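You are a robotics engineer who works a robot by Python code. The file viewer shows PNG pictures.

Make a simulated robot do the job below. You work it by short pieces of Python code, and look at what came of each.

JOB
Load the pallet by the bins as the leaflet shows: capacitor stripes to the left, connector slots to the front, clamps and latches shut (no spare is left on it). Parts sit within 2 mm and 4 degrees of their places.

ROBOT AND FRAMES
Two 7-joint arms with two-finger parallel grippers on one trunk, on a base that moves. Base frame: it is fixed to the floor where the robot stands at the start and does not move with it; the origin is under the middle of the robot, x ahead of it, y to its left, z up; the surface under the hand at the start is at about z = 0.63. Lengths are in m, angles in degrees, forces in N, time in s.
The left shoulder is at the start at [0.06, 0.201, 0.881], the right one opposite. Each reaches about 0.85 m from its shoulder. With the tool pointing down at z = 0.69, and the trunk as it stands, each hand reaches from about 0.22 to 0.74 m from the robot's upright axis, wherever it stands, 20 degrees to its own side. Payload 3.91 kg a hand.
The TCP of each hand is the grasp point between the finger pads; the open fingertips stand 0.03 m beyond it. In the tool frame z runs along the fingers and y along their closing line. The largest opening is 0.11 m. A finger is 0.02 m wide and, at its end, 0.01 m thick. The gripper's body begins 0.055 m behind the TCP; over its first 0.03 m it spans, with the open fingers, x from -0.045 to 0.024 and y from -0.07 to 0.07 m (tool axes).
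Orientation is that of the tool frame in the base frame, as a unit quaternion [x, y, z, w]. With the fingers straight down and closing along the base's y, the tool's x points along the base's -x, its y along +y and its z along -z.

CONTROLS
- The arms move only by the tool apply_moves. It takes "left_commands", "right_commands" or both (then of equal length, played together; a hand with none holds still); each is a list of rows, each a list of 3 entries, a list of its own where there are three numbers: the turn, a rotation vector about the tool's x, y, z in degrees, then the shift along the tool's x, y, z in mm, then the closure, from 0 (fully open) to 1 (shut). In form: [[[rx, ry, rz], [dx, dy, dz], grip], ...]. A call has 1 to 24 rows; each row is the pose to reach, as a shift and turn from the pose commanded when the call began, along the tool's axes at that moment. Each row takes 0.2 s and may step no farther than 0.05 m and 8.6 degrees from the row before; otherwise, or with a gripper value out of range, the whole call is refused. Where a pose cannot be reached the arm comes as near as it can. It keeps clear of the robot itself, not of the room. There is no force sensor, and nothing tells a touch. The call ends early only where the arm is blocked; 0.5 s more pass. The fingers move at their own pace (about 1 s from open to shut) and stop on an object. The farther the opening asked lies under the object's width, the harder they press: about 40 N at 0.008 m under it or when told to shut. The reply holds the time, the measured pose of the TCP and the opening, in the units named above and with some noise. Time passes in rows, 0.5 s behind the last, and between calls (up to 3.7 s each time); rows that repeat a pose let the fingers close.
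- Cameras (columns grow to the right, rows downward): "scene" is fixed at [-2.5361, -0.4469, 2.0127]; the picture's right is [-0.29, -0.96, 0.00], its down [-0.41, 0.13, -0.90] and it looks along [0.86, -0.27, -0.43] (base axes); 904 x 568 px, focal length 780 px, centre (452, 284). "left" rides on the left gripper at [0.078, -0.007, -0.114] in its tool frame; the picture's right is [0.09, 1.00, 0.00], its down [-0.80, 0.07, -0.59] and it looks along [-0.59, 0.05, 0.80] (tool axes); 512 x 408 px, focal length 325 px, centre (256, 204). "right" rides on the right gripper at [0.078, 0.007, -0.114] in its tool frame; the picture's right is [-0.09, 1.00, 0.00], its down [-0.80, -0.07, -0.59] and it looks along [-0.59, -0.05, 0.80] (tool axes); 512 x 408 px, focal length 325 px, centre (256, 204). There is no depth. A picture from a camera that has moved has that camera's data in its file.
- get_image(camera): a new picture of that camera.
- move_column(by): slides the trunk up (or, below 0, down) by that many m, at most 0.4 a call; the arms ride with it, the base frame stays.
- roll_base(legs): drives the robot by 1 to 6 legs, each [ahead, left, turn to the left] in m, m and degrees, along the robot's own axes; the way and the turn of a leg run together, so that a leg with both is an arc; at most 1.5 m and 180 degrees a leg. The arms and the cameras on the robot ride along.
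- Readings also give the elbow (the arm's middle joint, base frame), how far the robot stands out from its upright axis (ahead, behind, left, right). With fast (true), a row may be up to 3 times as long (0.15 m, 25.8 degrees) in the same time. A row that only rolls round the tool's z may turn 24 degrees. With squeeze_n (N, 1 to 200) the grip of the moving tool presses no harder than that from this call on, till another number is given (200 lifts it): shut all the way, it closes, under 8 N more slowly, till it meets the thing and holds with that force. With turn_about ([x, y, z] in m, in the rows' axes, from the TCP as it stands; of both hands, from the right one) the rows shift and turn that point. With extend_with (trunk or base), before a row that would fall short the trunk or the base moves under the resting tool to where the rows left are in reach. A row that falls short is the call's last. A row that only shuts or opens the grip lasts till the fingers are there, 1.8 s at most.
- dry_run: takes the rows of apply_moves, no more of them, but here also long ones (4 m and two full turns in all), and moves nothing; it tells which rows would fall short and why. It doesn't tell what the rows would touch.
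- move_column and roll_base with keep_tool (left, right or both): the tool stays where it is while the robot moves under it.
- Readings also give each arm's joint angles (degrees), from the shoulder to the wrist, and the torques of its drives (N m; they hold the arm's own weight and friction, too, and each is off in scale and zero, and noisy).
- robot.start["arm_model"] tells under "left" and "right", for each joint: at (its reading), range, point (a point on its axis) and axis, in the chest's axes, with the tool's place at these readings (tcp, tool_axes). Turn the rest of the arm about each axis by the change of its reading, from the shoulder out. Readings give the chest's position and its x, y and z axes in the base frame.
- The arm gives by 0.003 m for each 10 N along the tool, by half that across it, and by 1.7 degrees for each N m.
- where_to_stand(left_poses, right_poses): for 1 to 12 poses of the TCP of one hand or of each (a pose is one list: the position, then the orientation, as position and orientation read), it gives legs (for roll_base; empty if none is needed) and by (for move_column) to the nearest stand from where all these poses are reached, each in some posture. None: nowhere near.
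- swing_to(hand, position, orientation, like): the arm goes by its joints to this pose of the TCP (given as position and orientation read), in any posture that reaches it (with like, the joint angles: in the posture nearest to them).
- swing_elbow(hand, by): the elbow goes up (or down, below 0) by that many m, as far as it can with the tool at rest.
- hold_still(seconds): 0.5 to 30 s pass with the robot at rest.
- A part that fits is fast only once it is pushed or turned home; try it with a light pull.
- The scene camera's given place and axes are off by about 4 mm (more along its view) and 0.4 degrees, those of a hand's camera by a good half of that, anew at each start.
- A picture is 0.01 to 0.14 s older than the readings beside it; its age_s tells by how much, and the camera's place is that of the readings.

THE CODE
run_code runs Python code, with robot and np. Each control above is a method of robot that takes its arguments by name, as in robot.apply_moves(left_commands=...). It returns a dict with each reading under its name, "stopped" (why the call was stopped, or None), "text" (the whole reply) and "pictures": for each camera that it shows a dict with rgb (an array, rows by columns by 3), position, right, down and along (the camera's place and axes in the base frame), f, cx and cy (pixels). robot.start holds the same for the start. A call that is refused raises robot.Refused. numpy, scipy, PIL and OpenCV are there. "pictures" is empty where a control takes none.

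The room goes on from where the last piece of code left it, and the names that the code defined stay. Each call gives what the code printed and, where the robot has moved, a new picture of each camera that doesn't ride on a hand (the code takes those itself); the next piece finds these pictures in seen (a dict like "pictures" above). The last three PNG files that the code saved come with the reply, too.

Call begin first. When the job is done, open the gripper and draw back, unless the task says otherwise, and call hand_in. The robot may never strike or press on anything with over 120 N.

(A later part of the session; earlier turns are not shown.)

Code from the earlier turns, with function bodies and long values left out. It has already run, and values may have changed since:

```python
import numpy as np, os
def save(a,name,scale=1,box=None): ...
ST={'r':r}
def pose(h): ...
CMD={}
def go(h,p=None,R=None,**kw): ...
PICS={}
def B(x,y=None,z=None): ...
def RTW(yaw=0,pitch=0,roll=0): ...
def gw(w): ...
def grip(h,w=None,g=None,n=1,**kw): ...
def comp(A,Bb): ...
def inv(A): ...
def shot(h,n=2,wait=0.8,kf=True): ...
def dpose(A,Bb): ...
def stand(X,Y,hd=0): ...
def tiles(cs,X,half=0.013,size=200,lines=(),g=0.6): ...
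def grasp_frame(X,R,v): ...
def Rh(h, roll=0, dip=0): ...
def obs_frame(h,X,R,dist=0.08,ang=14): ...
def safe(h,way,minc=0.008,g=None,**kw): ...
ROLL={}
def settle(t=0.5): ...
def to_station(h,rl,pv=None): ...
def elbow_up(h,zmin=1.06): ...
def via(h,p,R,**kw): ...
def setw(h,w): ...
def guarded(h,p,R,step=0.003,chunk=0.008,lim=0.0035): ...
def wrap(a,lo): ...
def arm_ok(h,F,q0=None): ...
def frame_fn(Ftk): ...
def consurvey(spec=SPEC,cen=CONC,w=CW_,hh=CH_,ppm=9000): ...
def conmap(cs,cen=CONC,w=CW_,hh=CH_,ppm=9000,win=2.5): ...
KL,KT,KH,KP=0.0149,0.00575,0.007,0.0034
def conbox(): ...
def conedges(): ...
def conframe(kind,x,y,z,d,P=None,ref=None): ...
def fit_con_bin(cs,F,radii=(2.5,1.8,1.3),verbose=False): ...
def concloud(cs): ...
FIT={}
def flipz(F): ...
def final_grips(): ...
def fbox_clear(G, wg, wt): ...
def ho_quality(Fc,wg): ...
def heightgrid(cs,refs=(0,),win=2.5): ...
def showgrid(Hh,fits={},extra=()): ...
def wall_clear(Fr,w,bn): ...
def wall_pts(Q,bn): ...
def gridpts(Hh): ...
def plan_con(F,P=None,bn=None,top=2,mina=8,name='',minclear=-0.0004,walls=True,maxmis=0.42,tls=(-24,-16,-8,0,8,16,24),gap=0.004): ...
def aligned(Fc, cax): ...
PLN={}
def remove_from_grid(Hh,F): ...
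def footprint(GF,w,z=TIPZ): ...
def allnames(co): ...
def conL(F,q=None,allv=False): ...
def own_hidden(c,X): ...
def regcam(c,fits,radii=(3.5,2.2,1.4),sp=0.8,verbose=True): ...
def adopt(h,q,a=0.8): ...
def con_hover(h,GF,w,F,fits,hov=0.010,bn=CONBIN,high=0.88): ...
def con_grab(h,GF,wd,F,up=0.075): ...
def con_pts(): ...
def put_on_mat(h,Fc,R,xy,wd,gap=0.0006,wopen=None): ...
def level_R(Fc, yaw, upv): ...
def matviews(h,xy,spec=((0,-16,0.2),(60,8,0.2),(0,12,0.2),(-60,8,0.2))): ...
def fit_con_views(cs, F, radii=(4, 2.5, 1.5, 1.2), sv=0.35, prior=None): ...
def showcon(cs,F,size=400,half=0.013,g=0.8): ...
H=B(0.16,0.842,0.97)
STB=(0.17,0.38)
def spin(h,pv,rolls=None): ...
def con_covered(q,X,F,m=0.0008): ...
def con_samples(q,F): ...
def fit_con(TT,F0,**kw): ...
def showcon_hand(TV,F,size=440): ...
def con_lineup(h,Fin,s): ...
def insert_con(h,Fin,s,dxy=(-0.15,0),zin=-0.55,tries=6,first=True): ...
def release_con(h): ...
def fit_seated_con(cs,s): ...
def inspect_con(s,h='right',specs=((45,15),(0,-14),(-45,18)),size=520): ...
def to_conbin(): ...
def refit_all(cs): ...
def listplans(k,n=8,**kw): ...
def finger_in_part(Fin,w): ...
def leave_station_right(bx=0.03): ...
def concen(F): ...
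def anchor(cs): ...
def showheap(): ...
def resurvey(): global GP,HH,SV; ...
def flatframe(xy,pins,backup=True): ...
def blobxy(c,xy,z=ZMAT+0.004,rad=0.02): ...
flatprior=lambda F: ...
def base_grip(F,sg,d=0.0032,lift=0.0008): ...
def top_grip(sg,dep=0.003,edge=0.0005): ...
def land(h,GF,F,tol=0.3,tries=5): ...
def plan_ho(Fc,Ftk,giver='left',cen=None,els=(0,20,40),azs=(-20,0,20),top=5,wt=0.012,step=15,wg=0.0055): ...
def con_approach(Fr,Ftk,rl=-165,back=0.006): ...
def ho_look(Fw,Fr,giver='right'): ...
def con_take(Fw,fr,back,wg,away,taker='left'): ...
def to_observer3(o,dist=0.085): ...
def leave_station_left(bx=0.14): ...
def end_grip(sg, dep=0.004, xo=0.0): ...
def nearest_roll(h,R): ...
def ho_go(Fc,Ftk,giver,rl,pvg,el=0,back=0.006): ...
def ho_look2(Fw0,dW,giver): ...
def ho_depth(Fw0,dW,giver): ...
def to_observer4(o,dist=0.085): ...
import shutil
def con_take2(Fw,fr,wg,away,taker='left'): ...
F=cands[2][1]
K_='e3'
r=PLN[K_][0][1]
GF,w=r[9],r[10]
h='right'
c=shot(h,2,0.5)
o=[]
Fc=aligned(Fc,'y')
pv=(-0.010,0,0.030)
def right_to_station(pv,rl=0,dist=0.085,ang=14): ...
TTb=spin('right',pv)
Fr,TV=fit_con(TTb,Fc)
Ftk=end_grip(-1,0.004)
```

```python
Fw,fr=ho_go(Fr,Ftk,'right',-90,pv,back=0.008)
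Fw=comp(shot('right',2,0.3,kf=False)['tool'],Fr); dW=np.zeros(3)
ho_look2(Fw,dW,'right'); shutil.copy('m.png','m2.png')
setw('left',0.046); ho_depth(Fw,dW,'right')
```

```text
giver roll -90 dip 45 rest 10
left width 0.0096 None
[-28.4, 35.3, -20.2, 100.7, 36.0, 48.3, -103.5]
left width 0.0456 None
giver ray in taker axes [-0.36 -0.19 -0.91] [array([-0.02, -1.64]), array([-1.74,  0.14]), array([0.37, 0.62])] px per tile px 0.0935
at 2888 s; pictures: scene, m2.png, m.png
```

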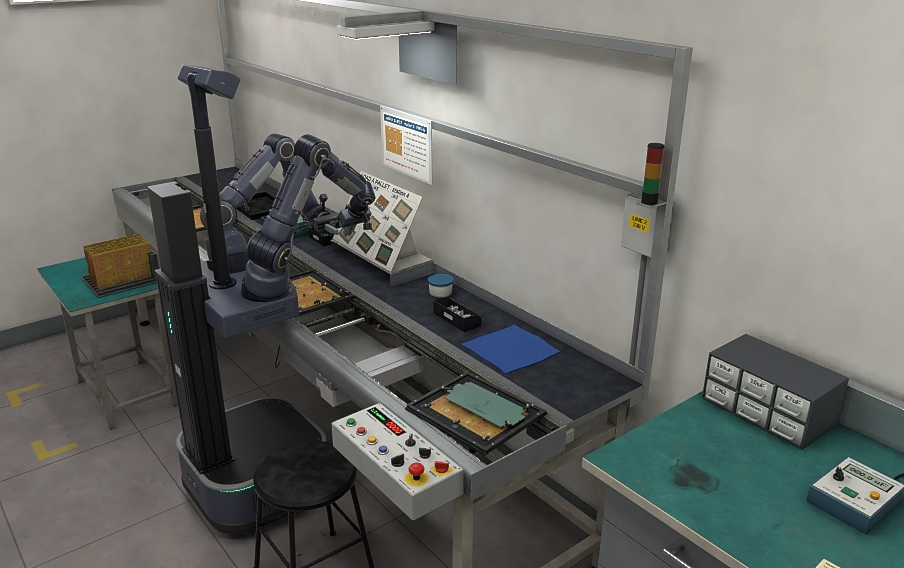

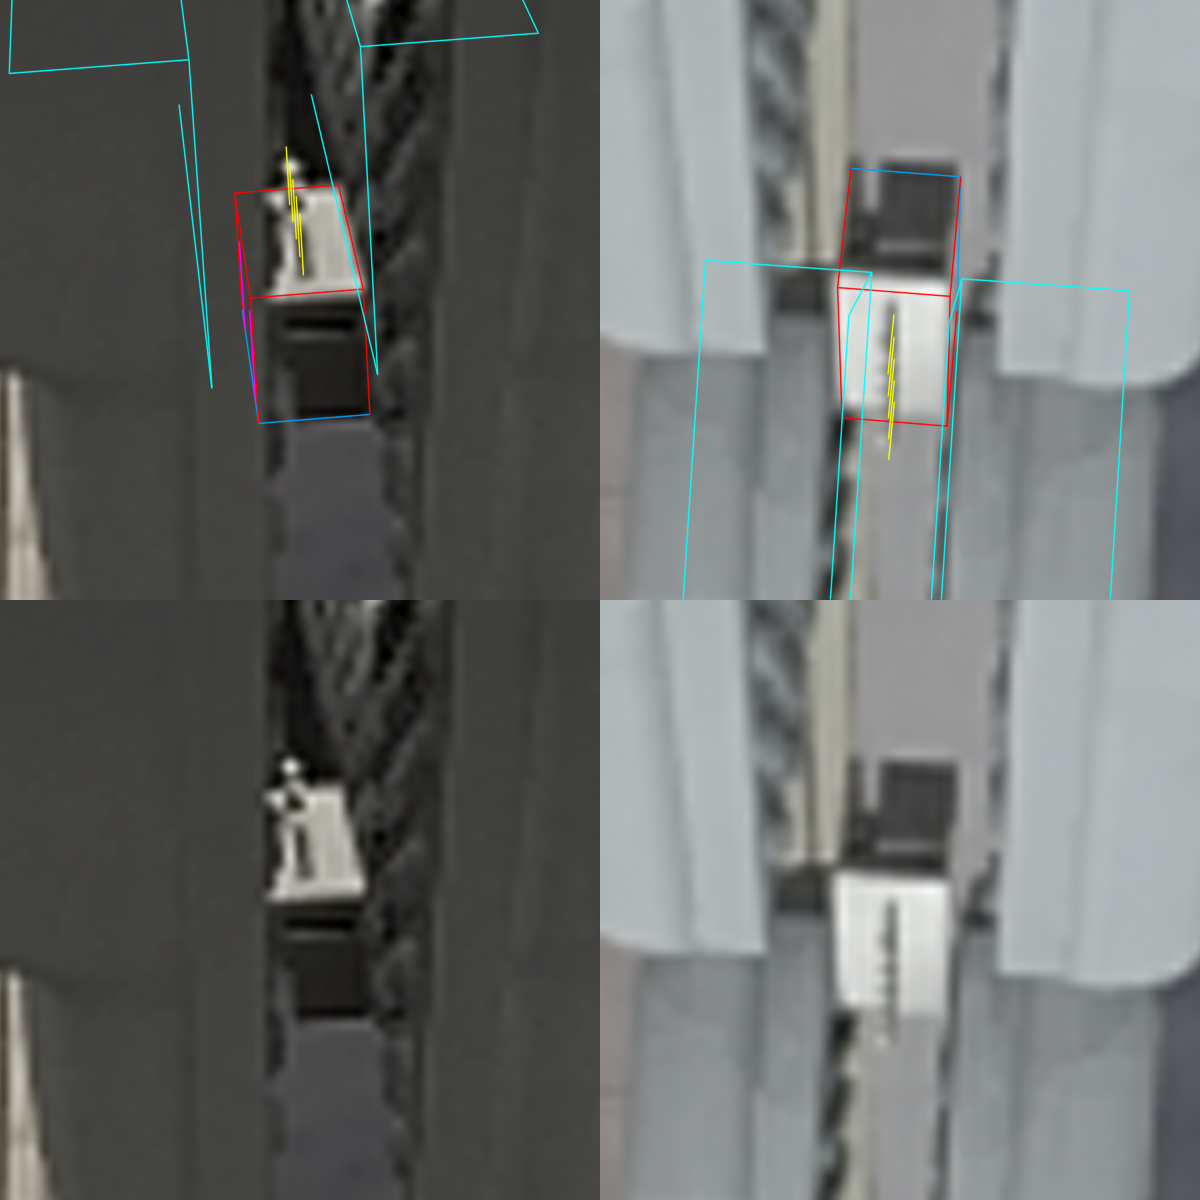

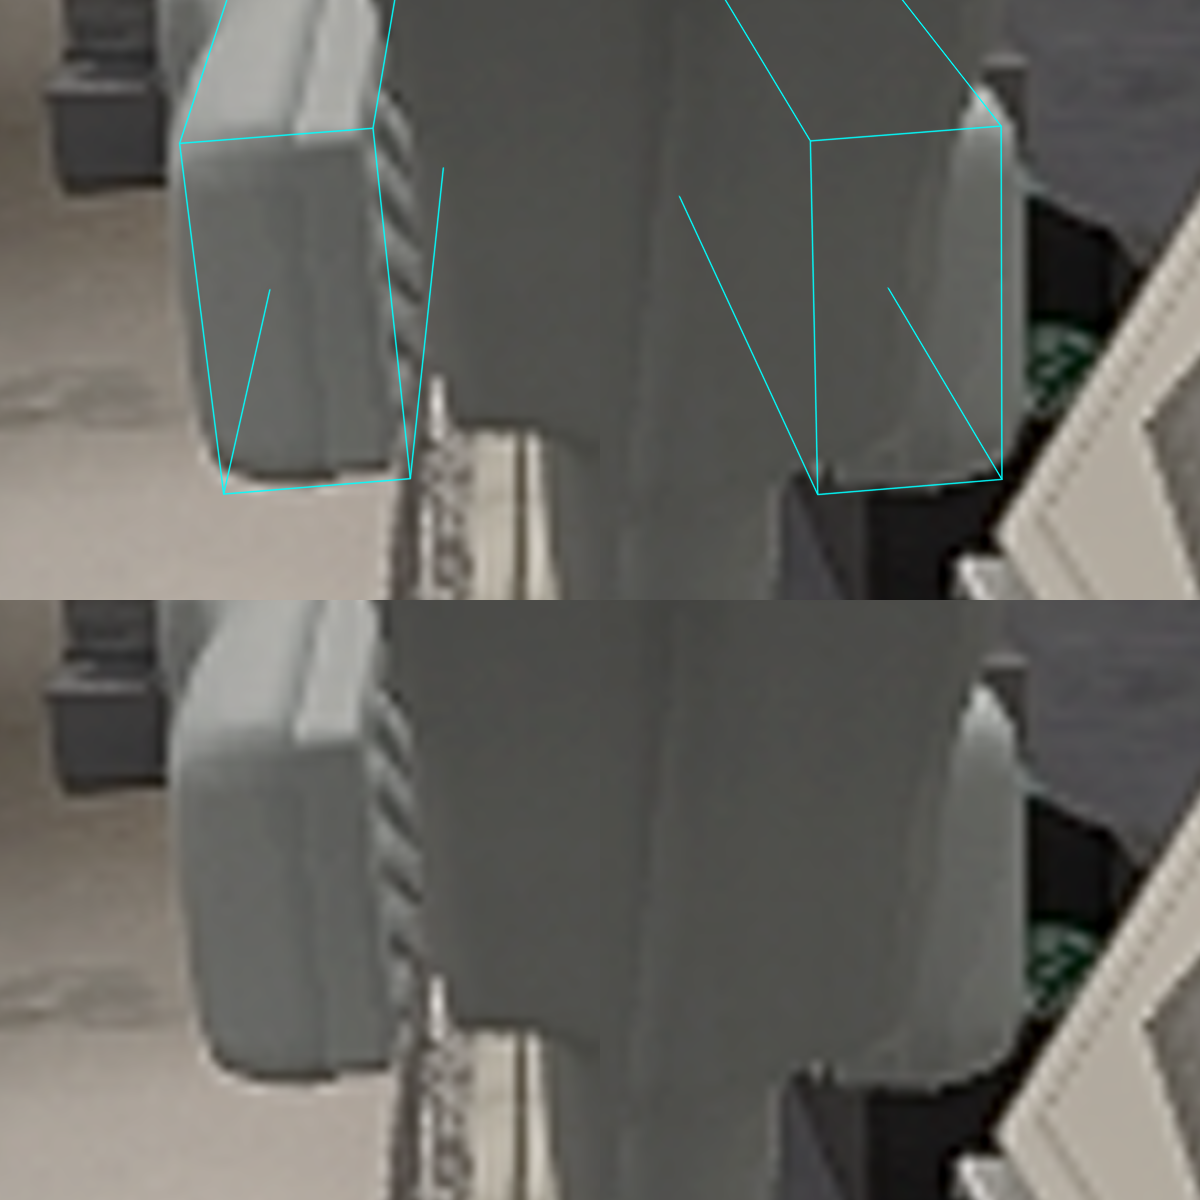

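```python
setw('left',0.010)
dW=CMD['left'][1].apply(np.array([-0.3,0.15,-0.9])*1e-3); Fw2=(Fw[0]+dW,Fw[1])
safe('left',[fr(Fw2,back=0.005)],minc=0.0005,step=0.002); safe('left',[fr(Fw2,back=0.0)],minc=0.0005,step=0.002)
ho_look2(Fw,dW,'right')
```

```text
left width 0.0095 None
at 2891 s; pictures: scene, m.png
```

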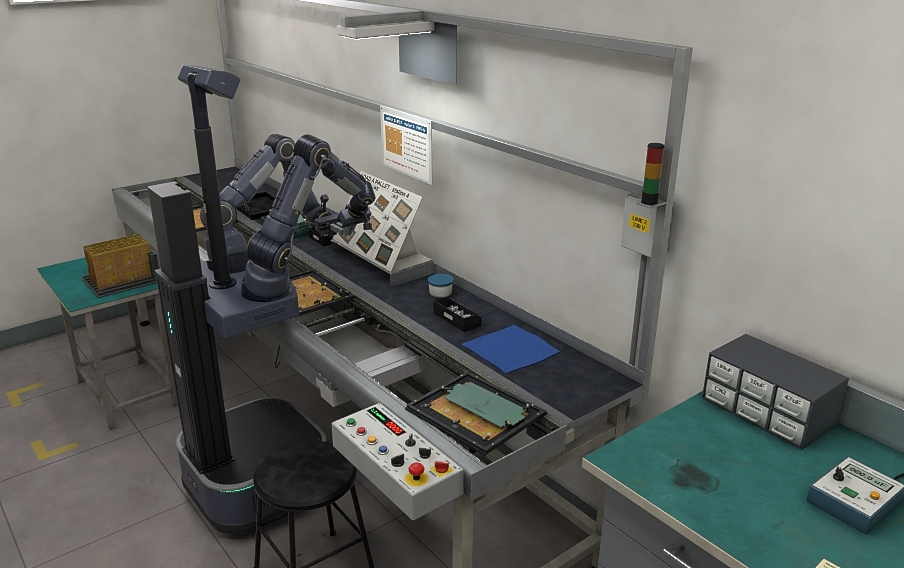

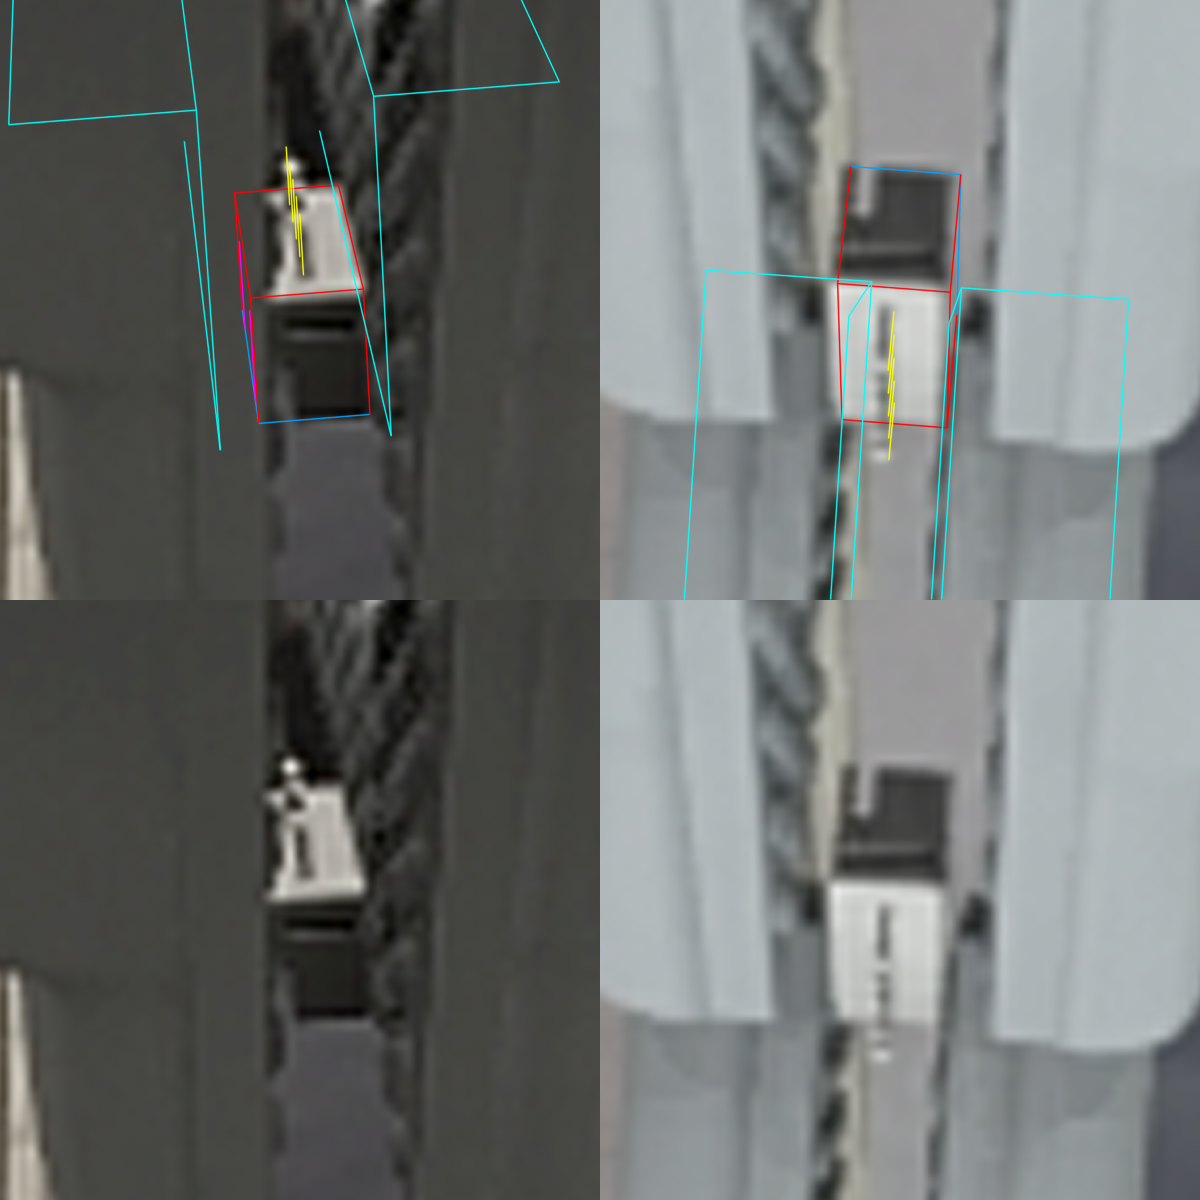

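```python
Fw2=(Fw2[0]+CMD['left'][1].apply([0,0.0002,0]),Fw2[1])
con_take(Fw2,fr,0.0,0.0055,(1,0,-3))
Fo=to_observer3('right'); pv=(0,0,0.033); to_station('left',ROLL['left'],pv); elbow_up('left'); safe('right',[Fo],g=gw(0.014))
TTl=spin('left',pv,(-163.4,-118,-73.4,-28,16.6,61.6,106.6)); Fl,TV=fit_con(TTl,Ftk); save(showcon_hand(TV,Fl),'m.png')
Ftk2=top_grip(1,0.0030); G=comp(Ftk2,inv(Fl)); print('gap',fbox_clear(G,0.0055,0.0095)*1e3)
```

```text
left width 0.0049 None
right width 0.0113 None
giver open 0.0113
right width 0.0146 None
held 0.0058
{'fs': (32, 0.19), 'ft': (24, 0.38), 'ld': (24, 0.14), 'fi': (48, 0.3), 'cs': (232, 0.1)} bias [ 2.31  0.18 -0.   -0.61] shift [[0.49, -0.98], [0.47, -0.86], [1.08, -0.79], [0.82, -0.3], [0.85, -0.61], [1.65, -0.91], [1.41, -0.78]]
origin [ 3.81 -0.17 32.33] axis [-0.9998  0.0208 -0.0052] x [ 0.005 -0.001 -1.   ] lead tips [ 7.31 -0.25 32.35]
gap 2.5397246769080644
at 2924 s; pictures: scene, m2.png, m.png
```

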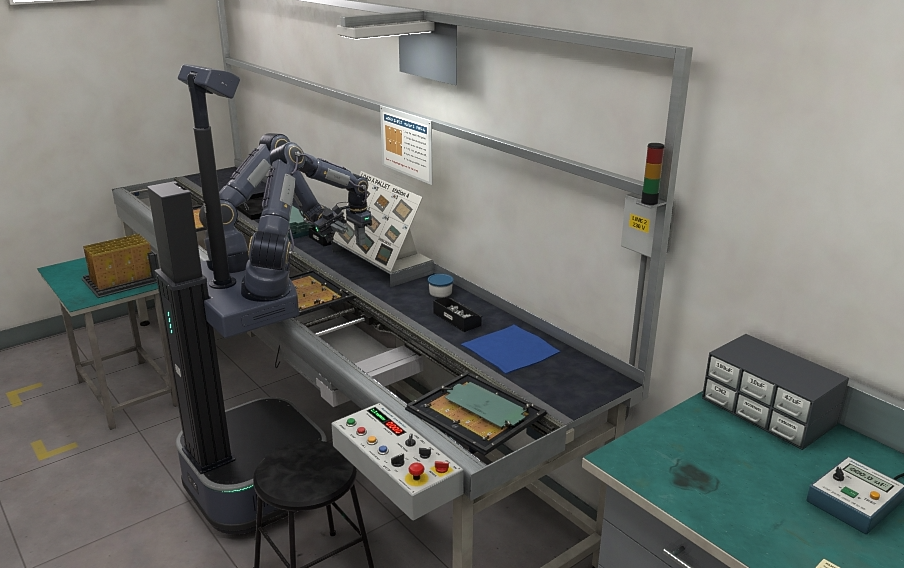

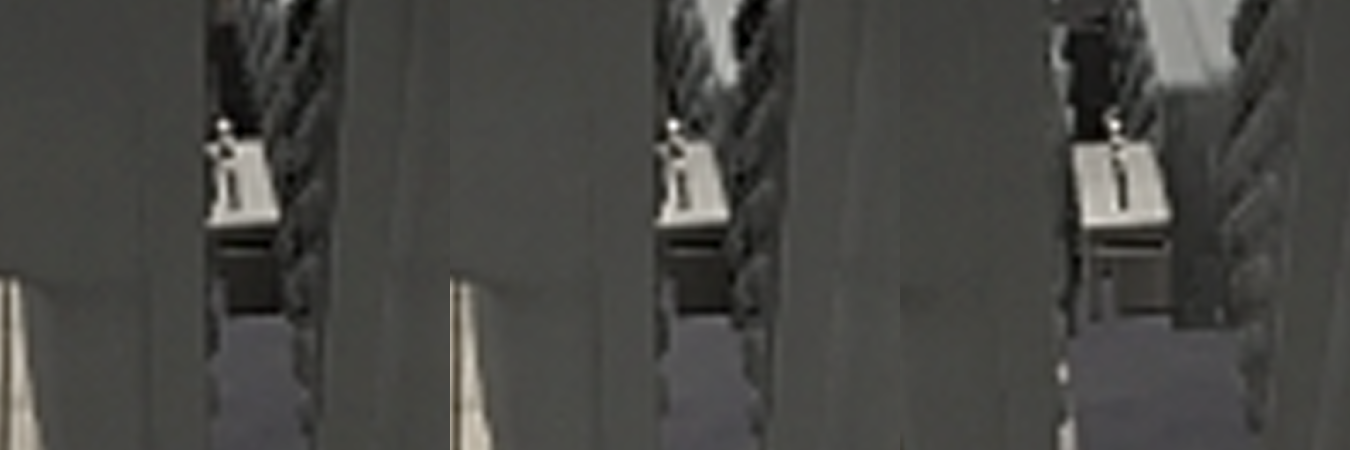

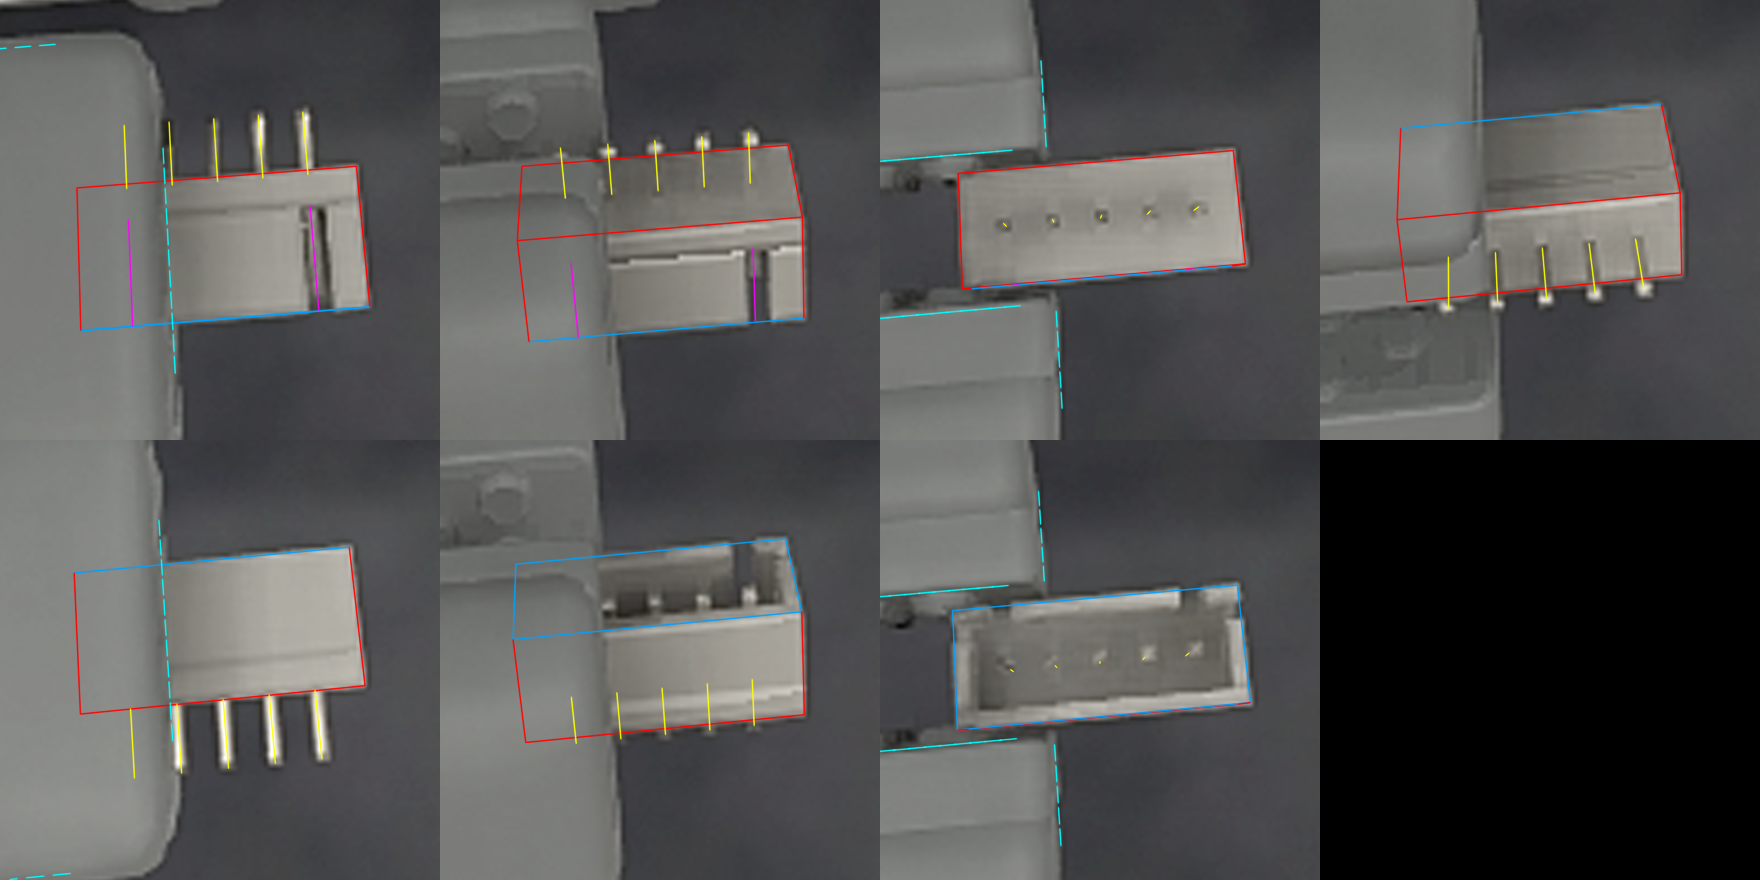

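```python
Ftk=Ftk2
Fw,fr=ho_go(Fl,Ftk,'left',90,pv,el=20,back=0.007)
Fw=comp(shot('left',2,0.3,kf=False)['tool'],Fl); dW=np.zeros(3)
ho_look2(Fw,dW,'left'); shutil.copy('m.png','m2.png')
setw('right',0.046); ho_depth(Fw,dW,'left')
```

```text
giver roll 92 dip 70 rest 1
right width 0.0106 None
[-52.4, 42.0, -46.1, 95.5, 34.2, 57.7, -96.4]
REFUSED clearance hands 2.2 env 108.2
Traceback (most recent call last):
  File "code259", line 2, in <module>
    Fw,fr=ho_go(Fl,Ftk,'left',90,pv,el=20,back=0.007)
          ~~~~~^^^^^^^^^^^^^^^^^^^^^^^^^^^^^^^^^^^^^^
  File "code217", line 11, in ho_go
    safe(taker,[fr(Fw,back=back)],minc=0.003,step=0.006); ROLL[taker]=rl
    ~~~~^^^^^^^^^^^^^^^^^^^^^^^^^^^^^^^^^^^^^^^^^^^^^^^^
  File "code81", line 30, in safe
    if cl<minc or en<0.008: print('REFUSED clearance hands %.1f env %.1f'%(cl*1e3,en*1e3)); raise Short()
                                                                                            ^^^^^^^^^^^^^
Short
at 2939 s; pictures: scene
```

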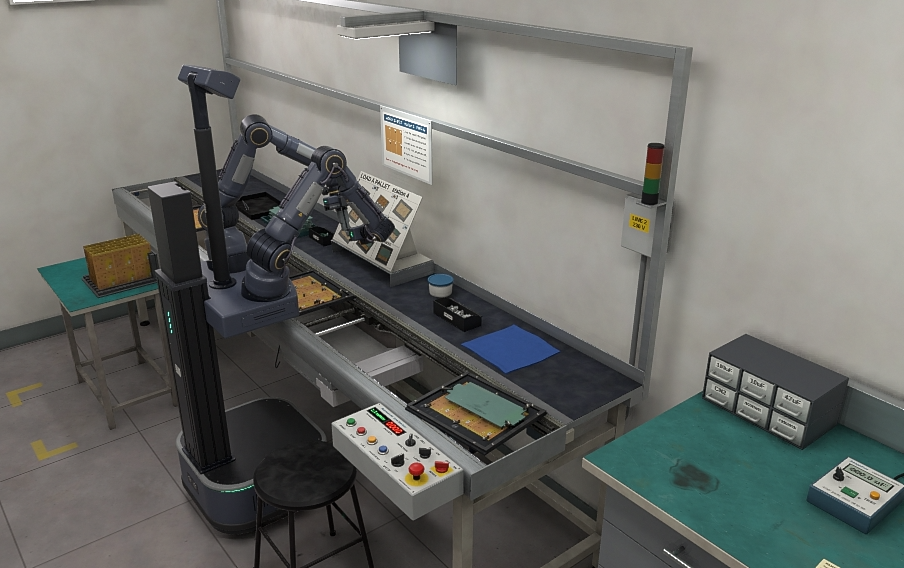

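```python
ROLL['right']=90; fr=frame_fn(Ftk); Fw=comp(shot('left',2,0.3,kf=False)['tool'],Fl); dW=np.zeros(3)
safe('right',[fr(Fw,back=0.013)],minc=0.0018,step=0.004)
ho_look2(Fw,dW,'left'); shutil.copy('m.png','m2.png')
setw('right',0.046); ho_depth(Fw,dW,'left')
```

```text
right width 0.0464 None
giver ray in taker axes [-0.85 -0.12 -0.52] [array([ 0.23, -0.91]), array([-1.76, -0.1 ]), array([0.05, 1.51])] px per tile px 0.0934
at 2943 s; pictures: scene, m2.png, m.png
```

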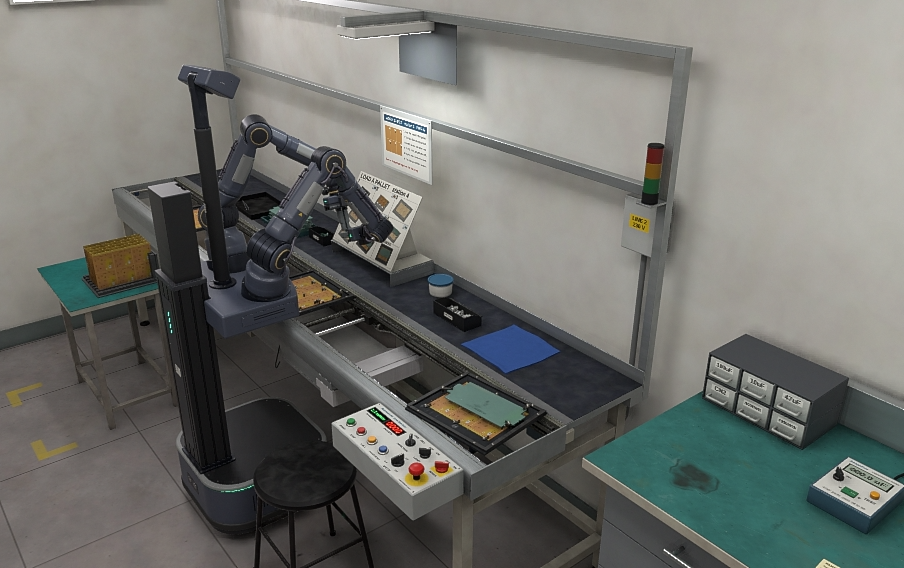

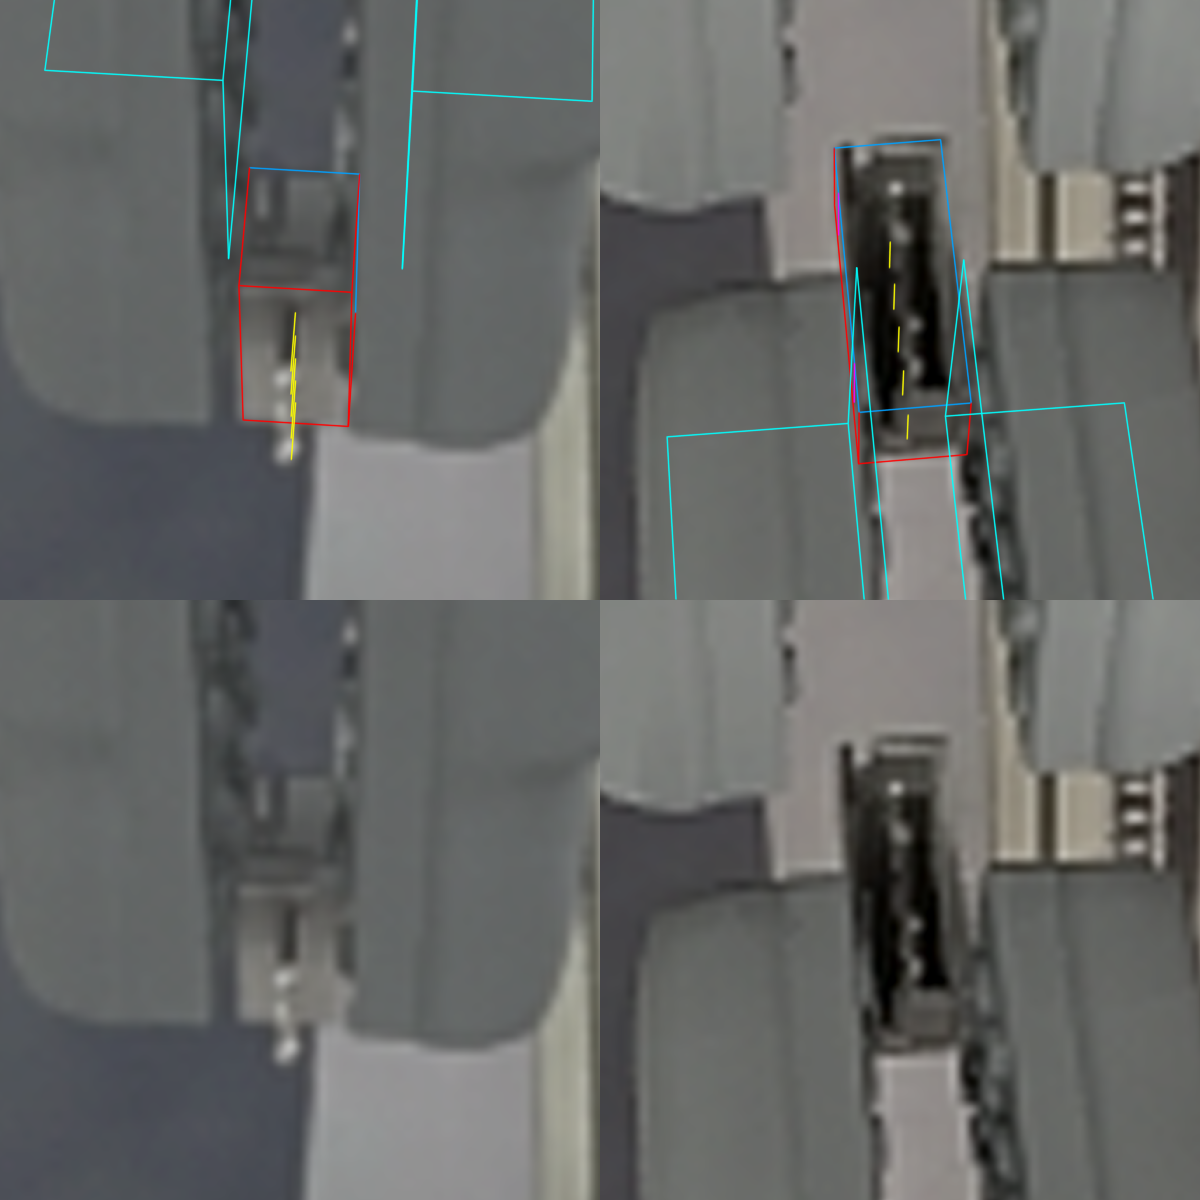

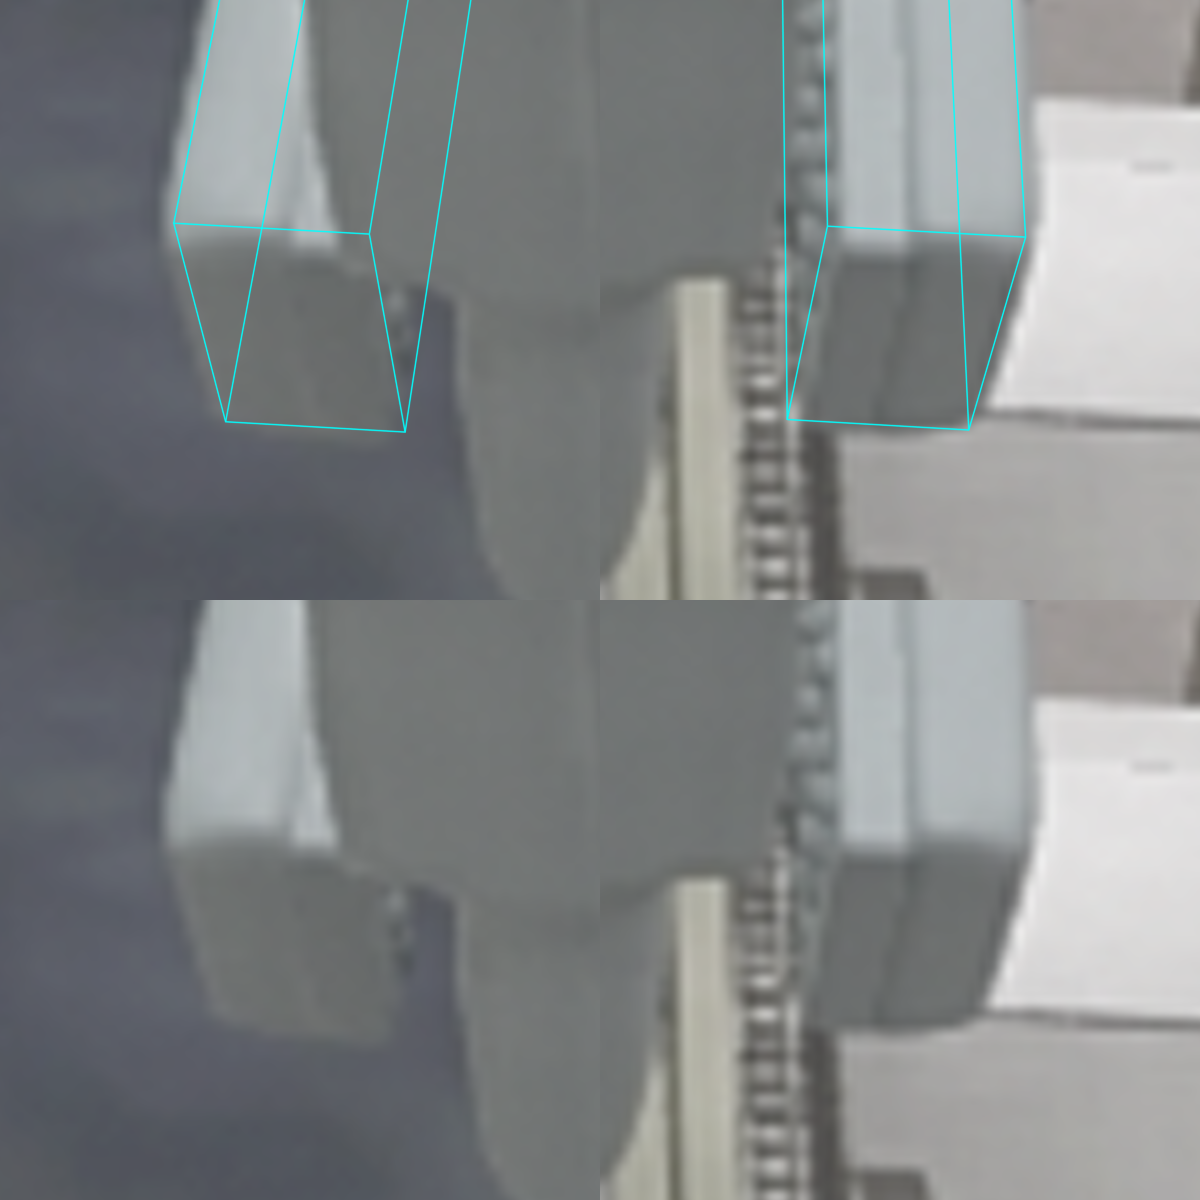

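```python
setw('right',0.010)
dW=CMD['right'][1].apply(np.array([0.1,-0.1,-0.9])*1e-3); Fw2=(Fw[0]+dW,Fw[1])
safe('right',[fr(Fw2,back=0.005)],minc=0.0005,step=0.003); safe('right',[fr(Fw2,back=0.0)],minc=0.0005,step=0.002)
ho_look2(Fw,dW,'left')
```

```text
right width 0.0103 None
at 2946 s; pictures: scene, m.png
```

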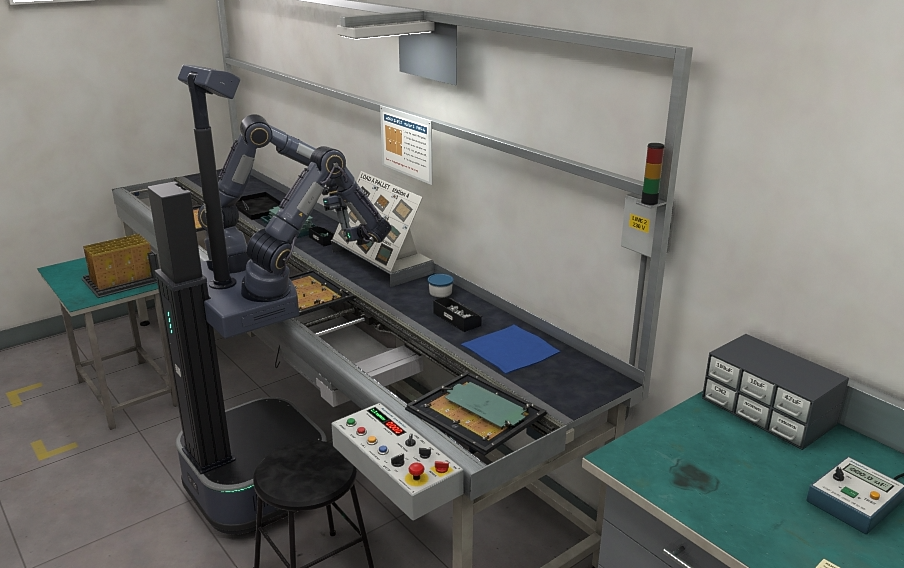

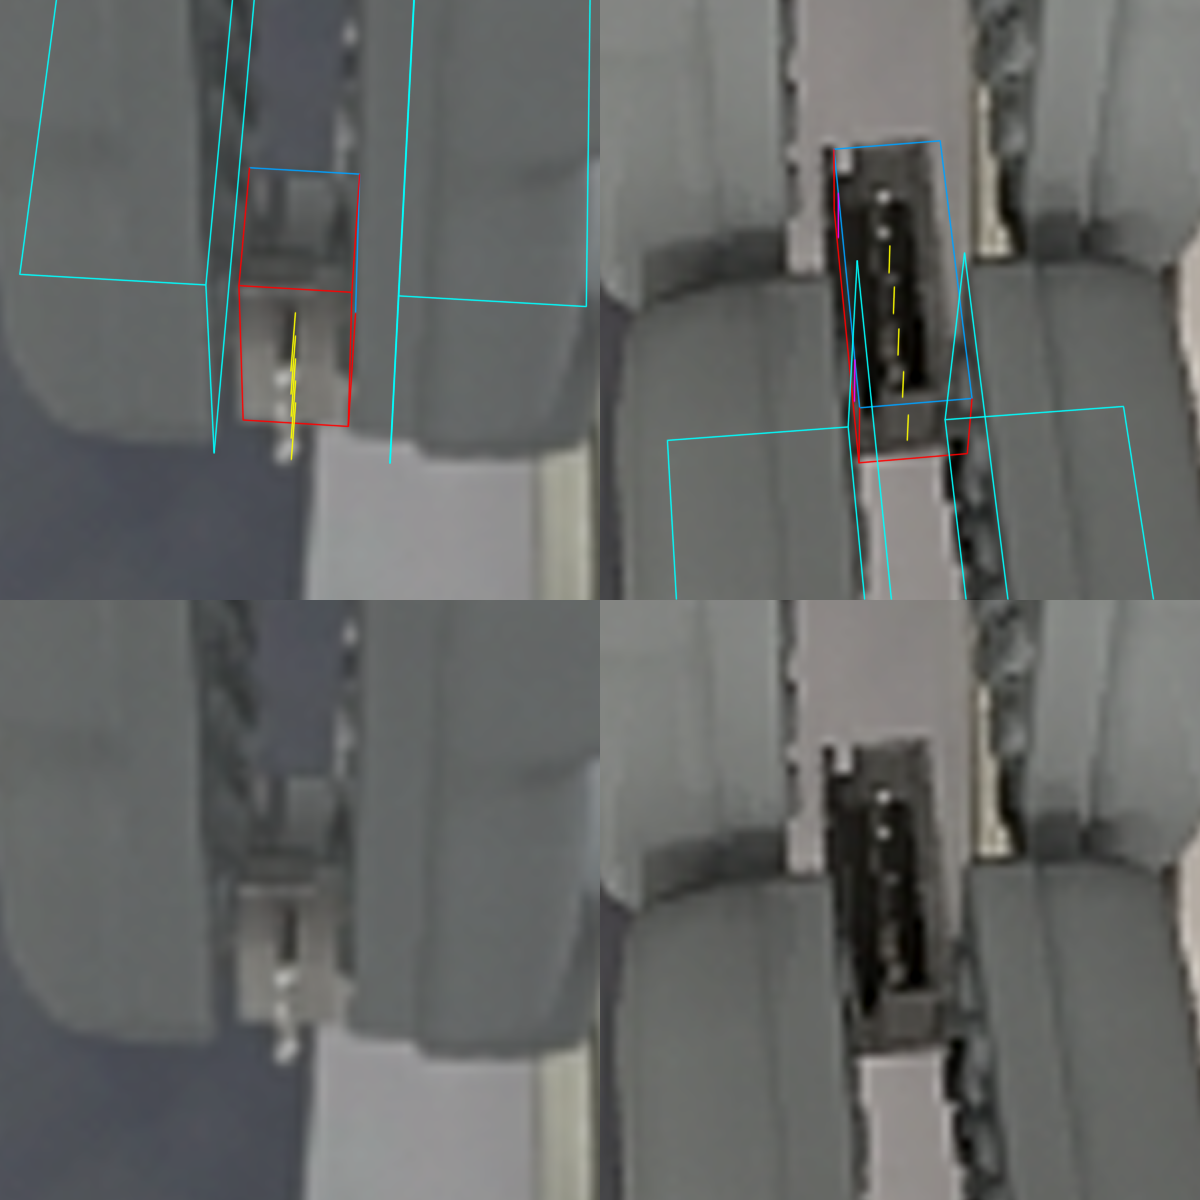

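```python
Fw2=(Fw2[0]+CMD['right'][1].apply([0,0.0003,0]),Fw2[1])
con_take(Fw2,fr,0.0,0.0055,(0,0,-3),taker='right')
Fo=to_observer3('left'); pv=(0.007,0,0.032); to_station('right',ROLL['right'],pv); elbow_up('right'); safe('left',[Fo],g=gw(0.014))
TTb=spin('right',pv); Fr,TV=fit_con(TTb,Ftk); save(showcon_hand(TV,Fr),'m.png'); print(Ftk[0]*1e3)
```

```text
right width 0.0053 None
left width 0.0113 None
giver open 0.0113
left width 0.0145 None
held 0.0053
{'fs': (17, 0.29), 'ft': (32, 0.19), 'ld': (108, 0.19), 'fi': (48, 0.17), 'cs': (168, 0.09)} bias [ 1.64  0.25  0.   -1.18] shift [[-1.27, 1.61], [-0.92, 1.75], [-1.26, 1.04], [-1.51, 1.78], [-1.52, 1.45], [-1.15, 1.42], [-1.35, 1.31]]
origin [ 9.57  0.12 33.13] axis [-0.0038 -0.023  -0.9997] x [ 1.     0.002 -0.004] lead tips [ 9.58  0.2  36.63]
[ 9.8  0.  33.6]
at 2980 s; pictures: scene, m2.png, m.png
```

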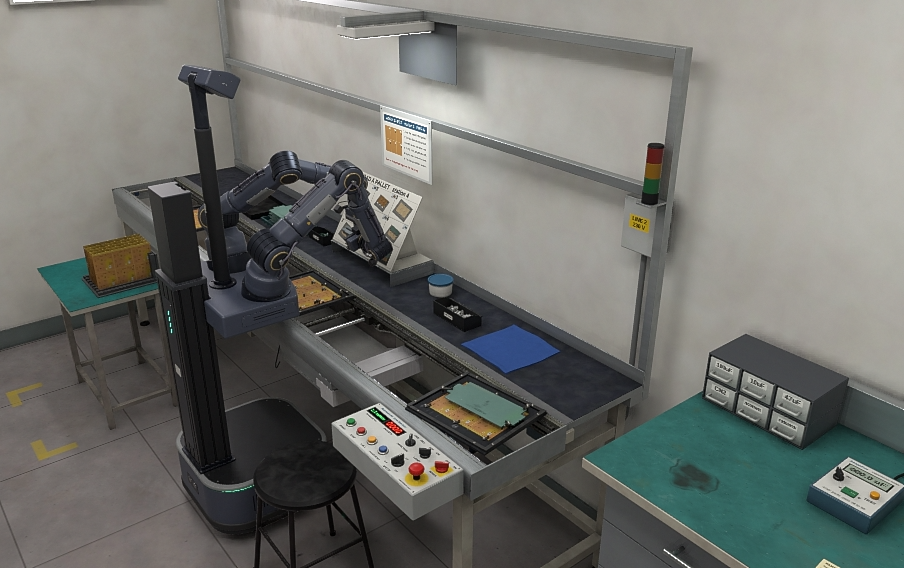

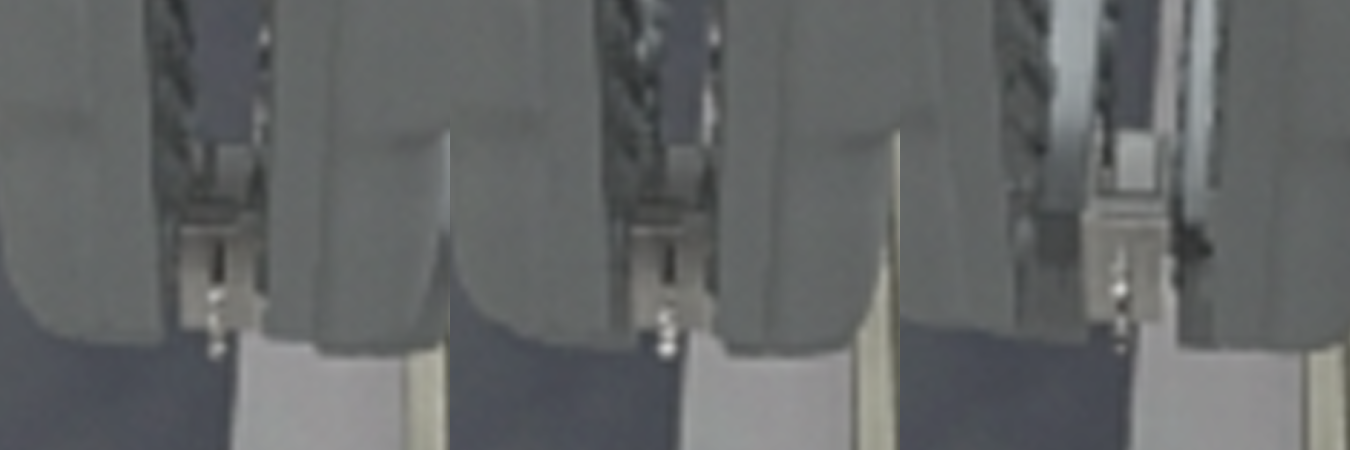

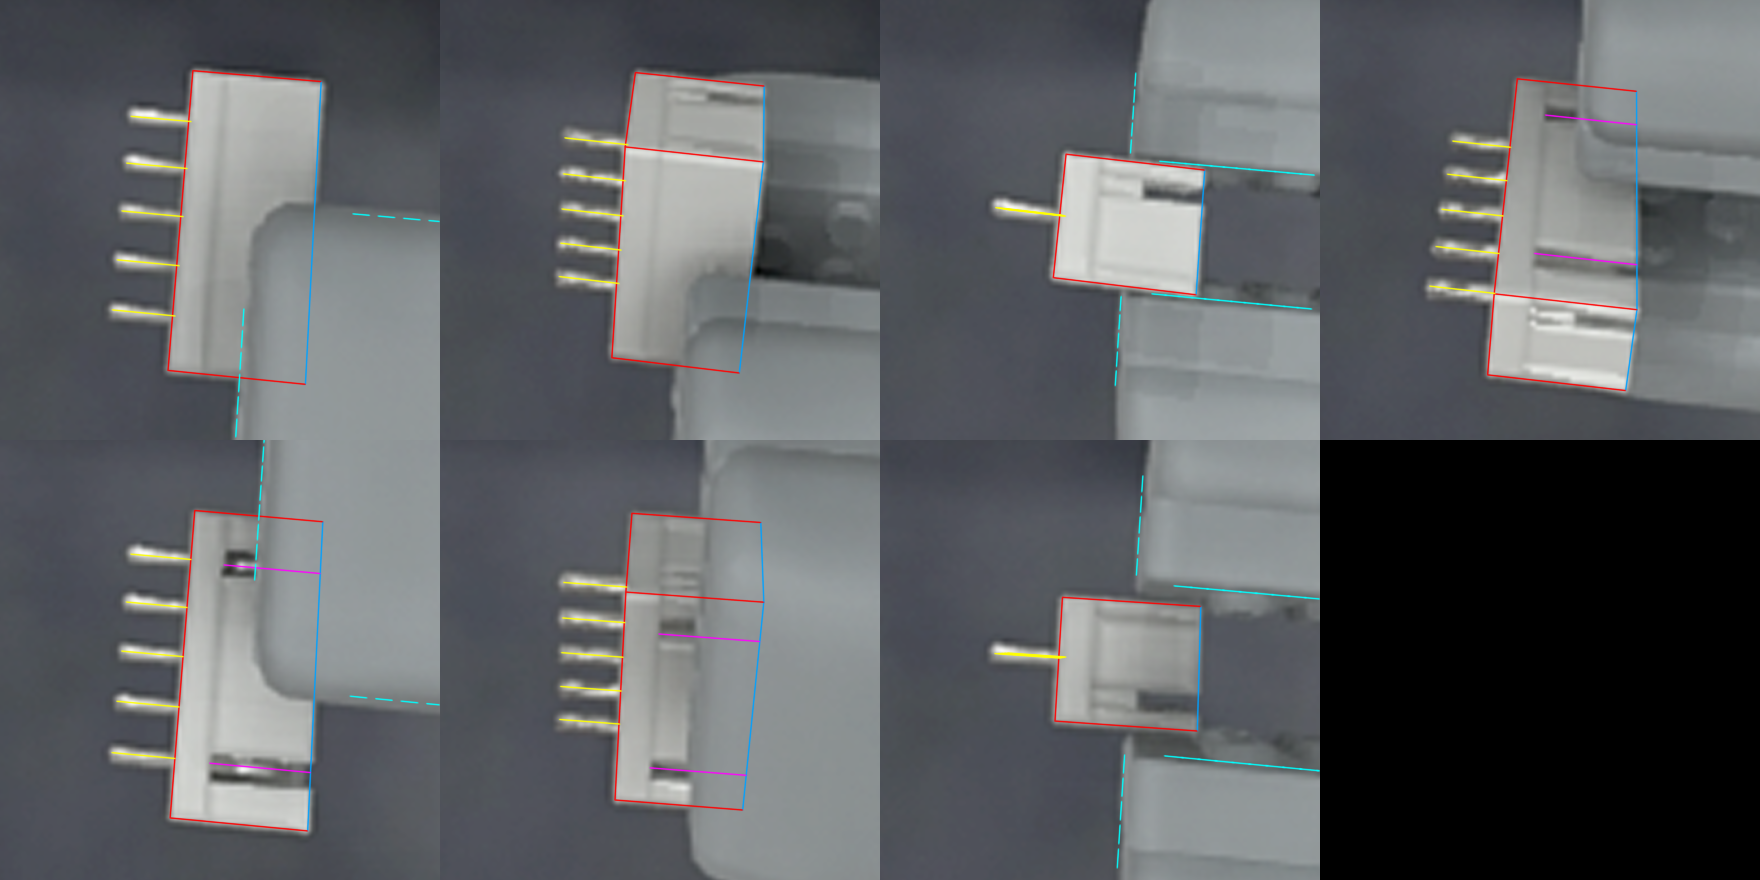

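```python
leave_station_right(0.01)
S=(0,0)
c=con_lineup('right',Fr,S)
```

```text
base [ 0.0147  0.2571 -0.4   ] None
 tips [ 0.57 -0.51 20.88] rot [0.25 0.05 0.1 ] n 66 w 0.0053
  servo tips [ 0.58 -0.54 20.87] rot [0.25 0.05 0.1 ] n 67 w 0.0053
  servo tips [-0.63 -0.15  9.6 ] rot [0.25 0.03 0.1 ] n 65 w 0.0053
  servo tips [-0.74 -0.09  9.43] rot [0.26 0.02 0.09] n 65 w 0.0053
  servo end tips [0.63 0.14 9.25] rot [0.27 0.03 0.09] n 63 w 0.0053
at 3003 s; pictures: scene, m.png
```

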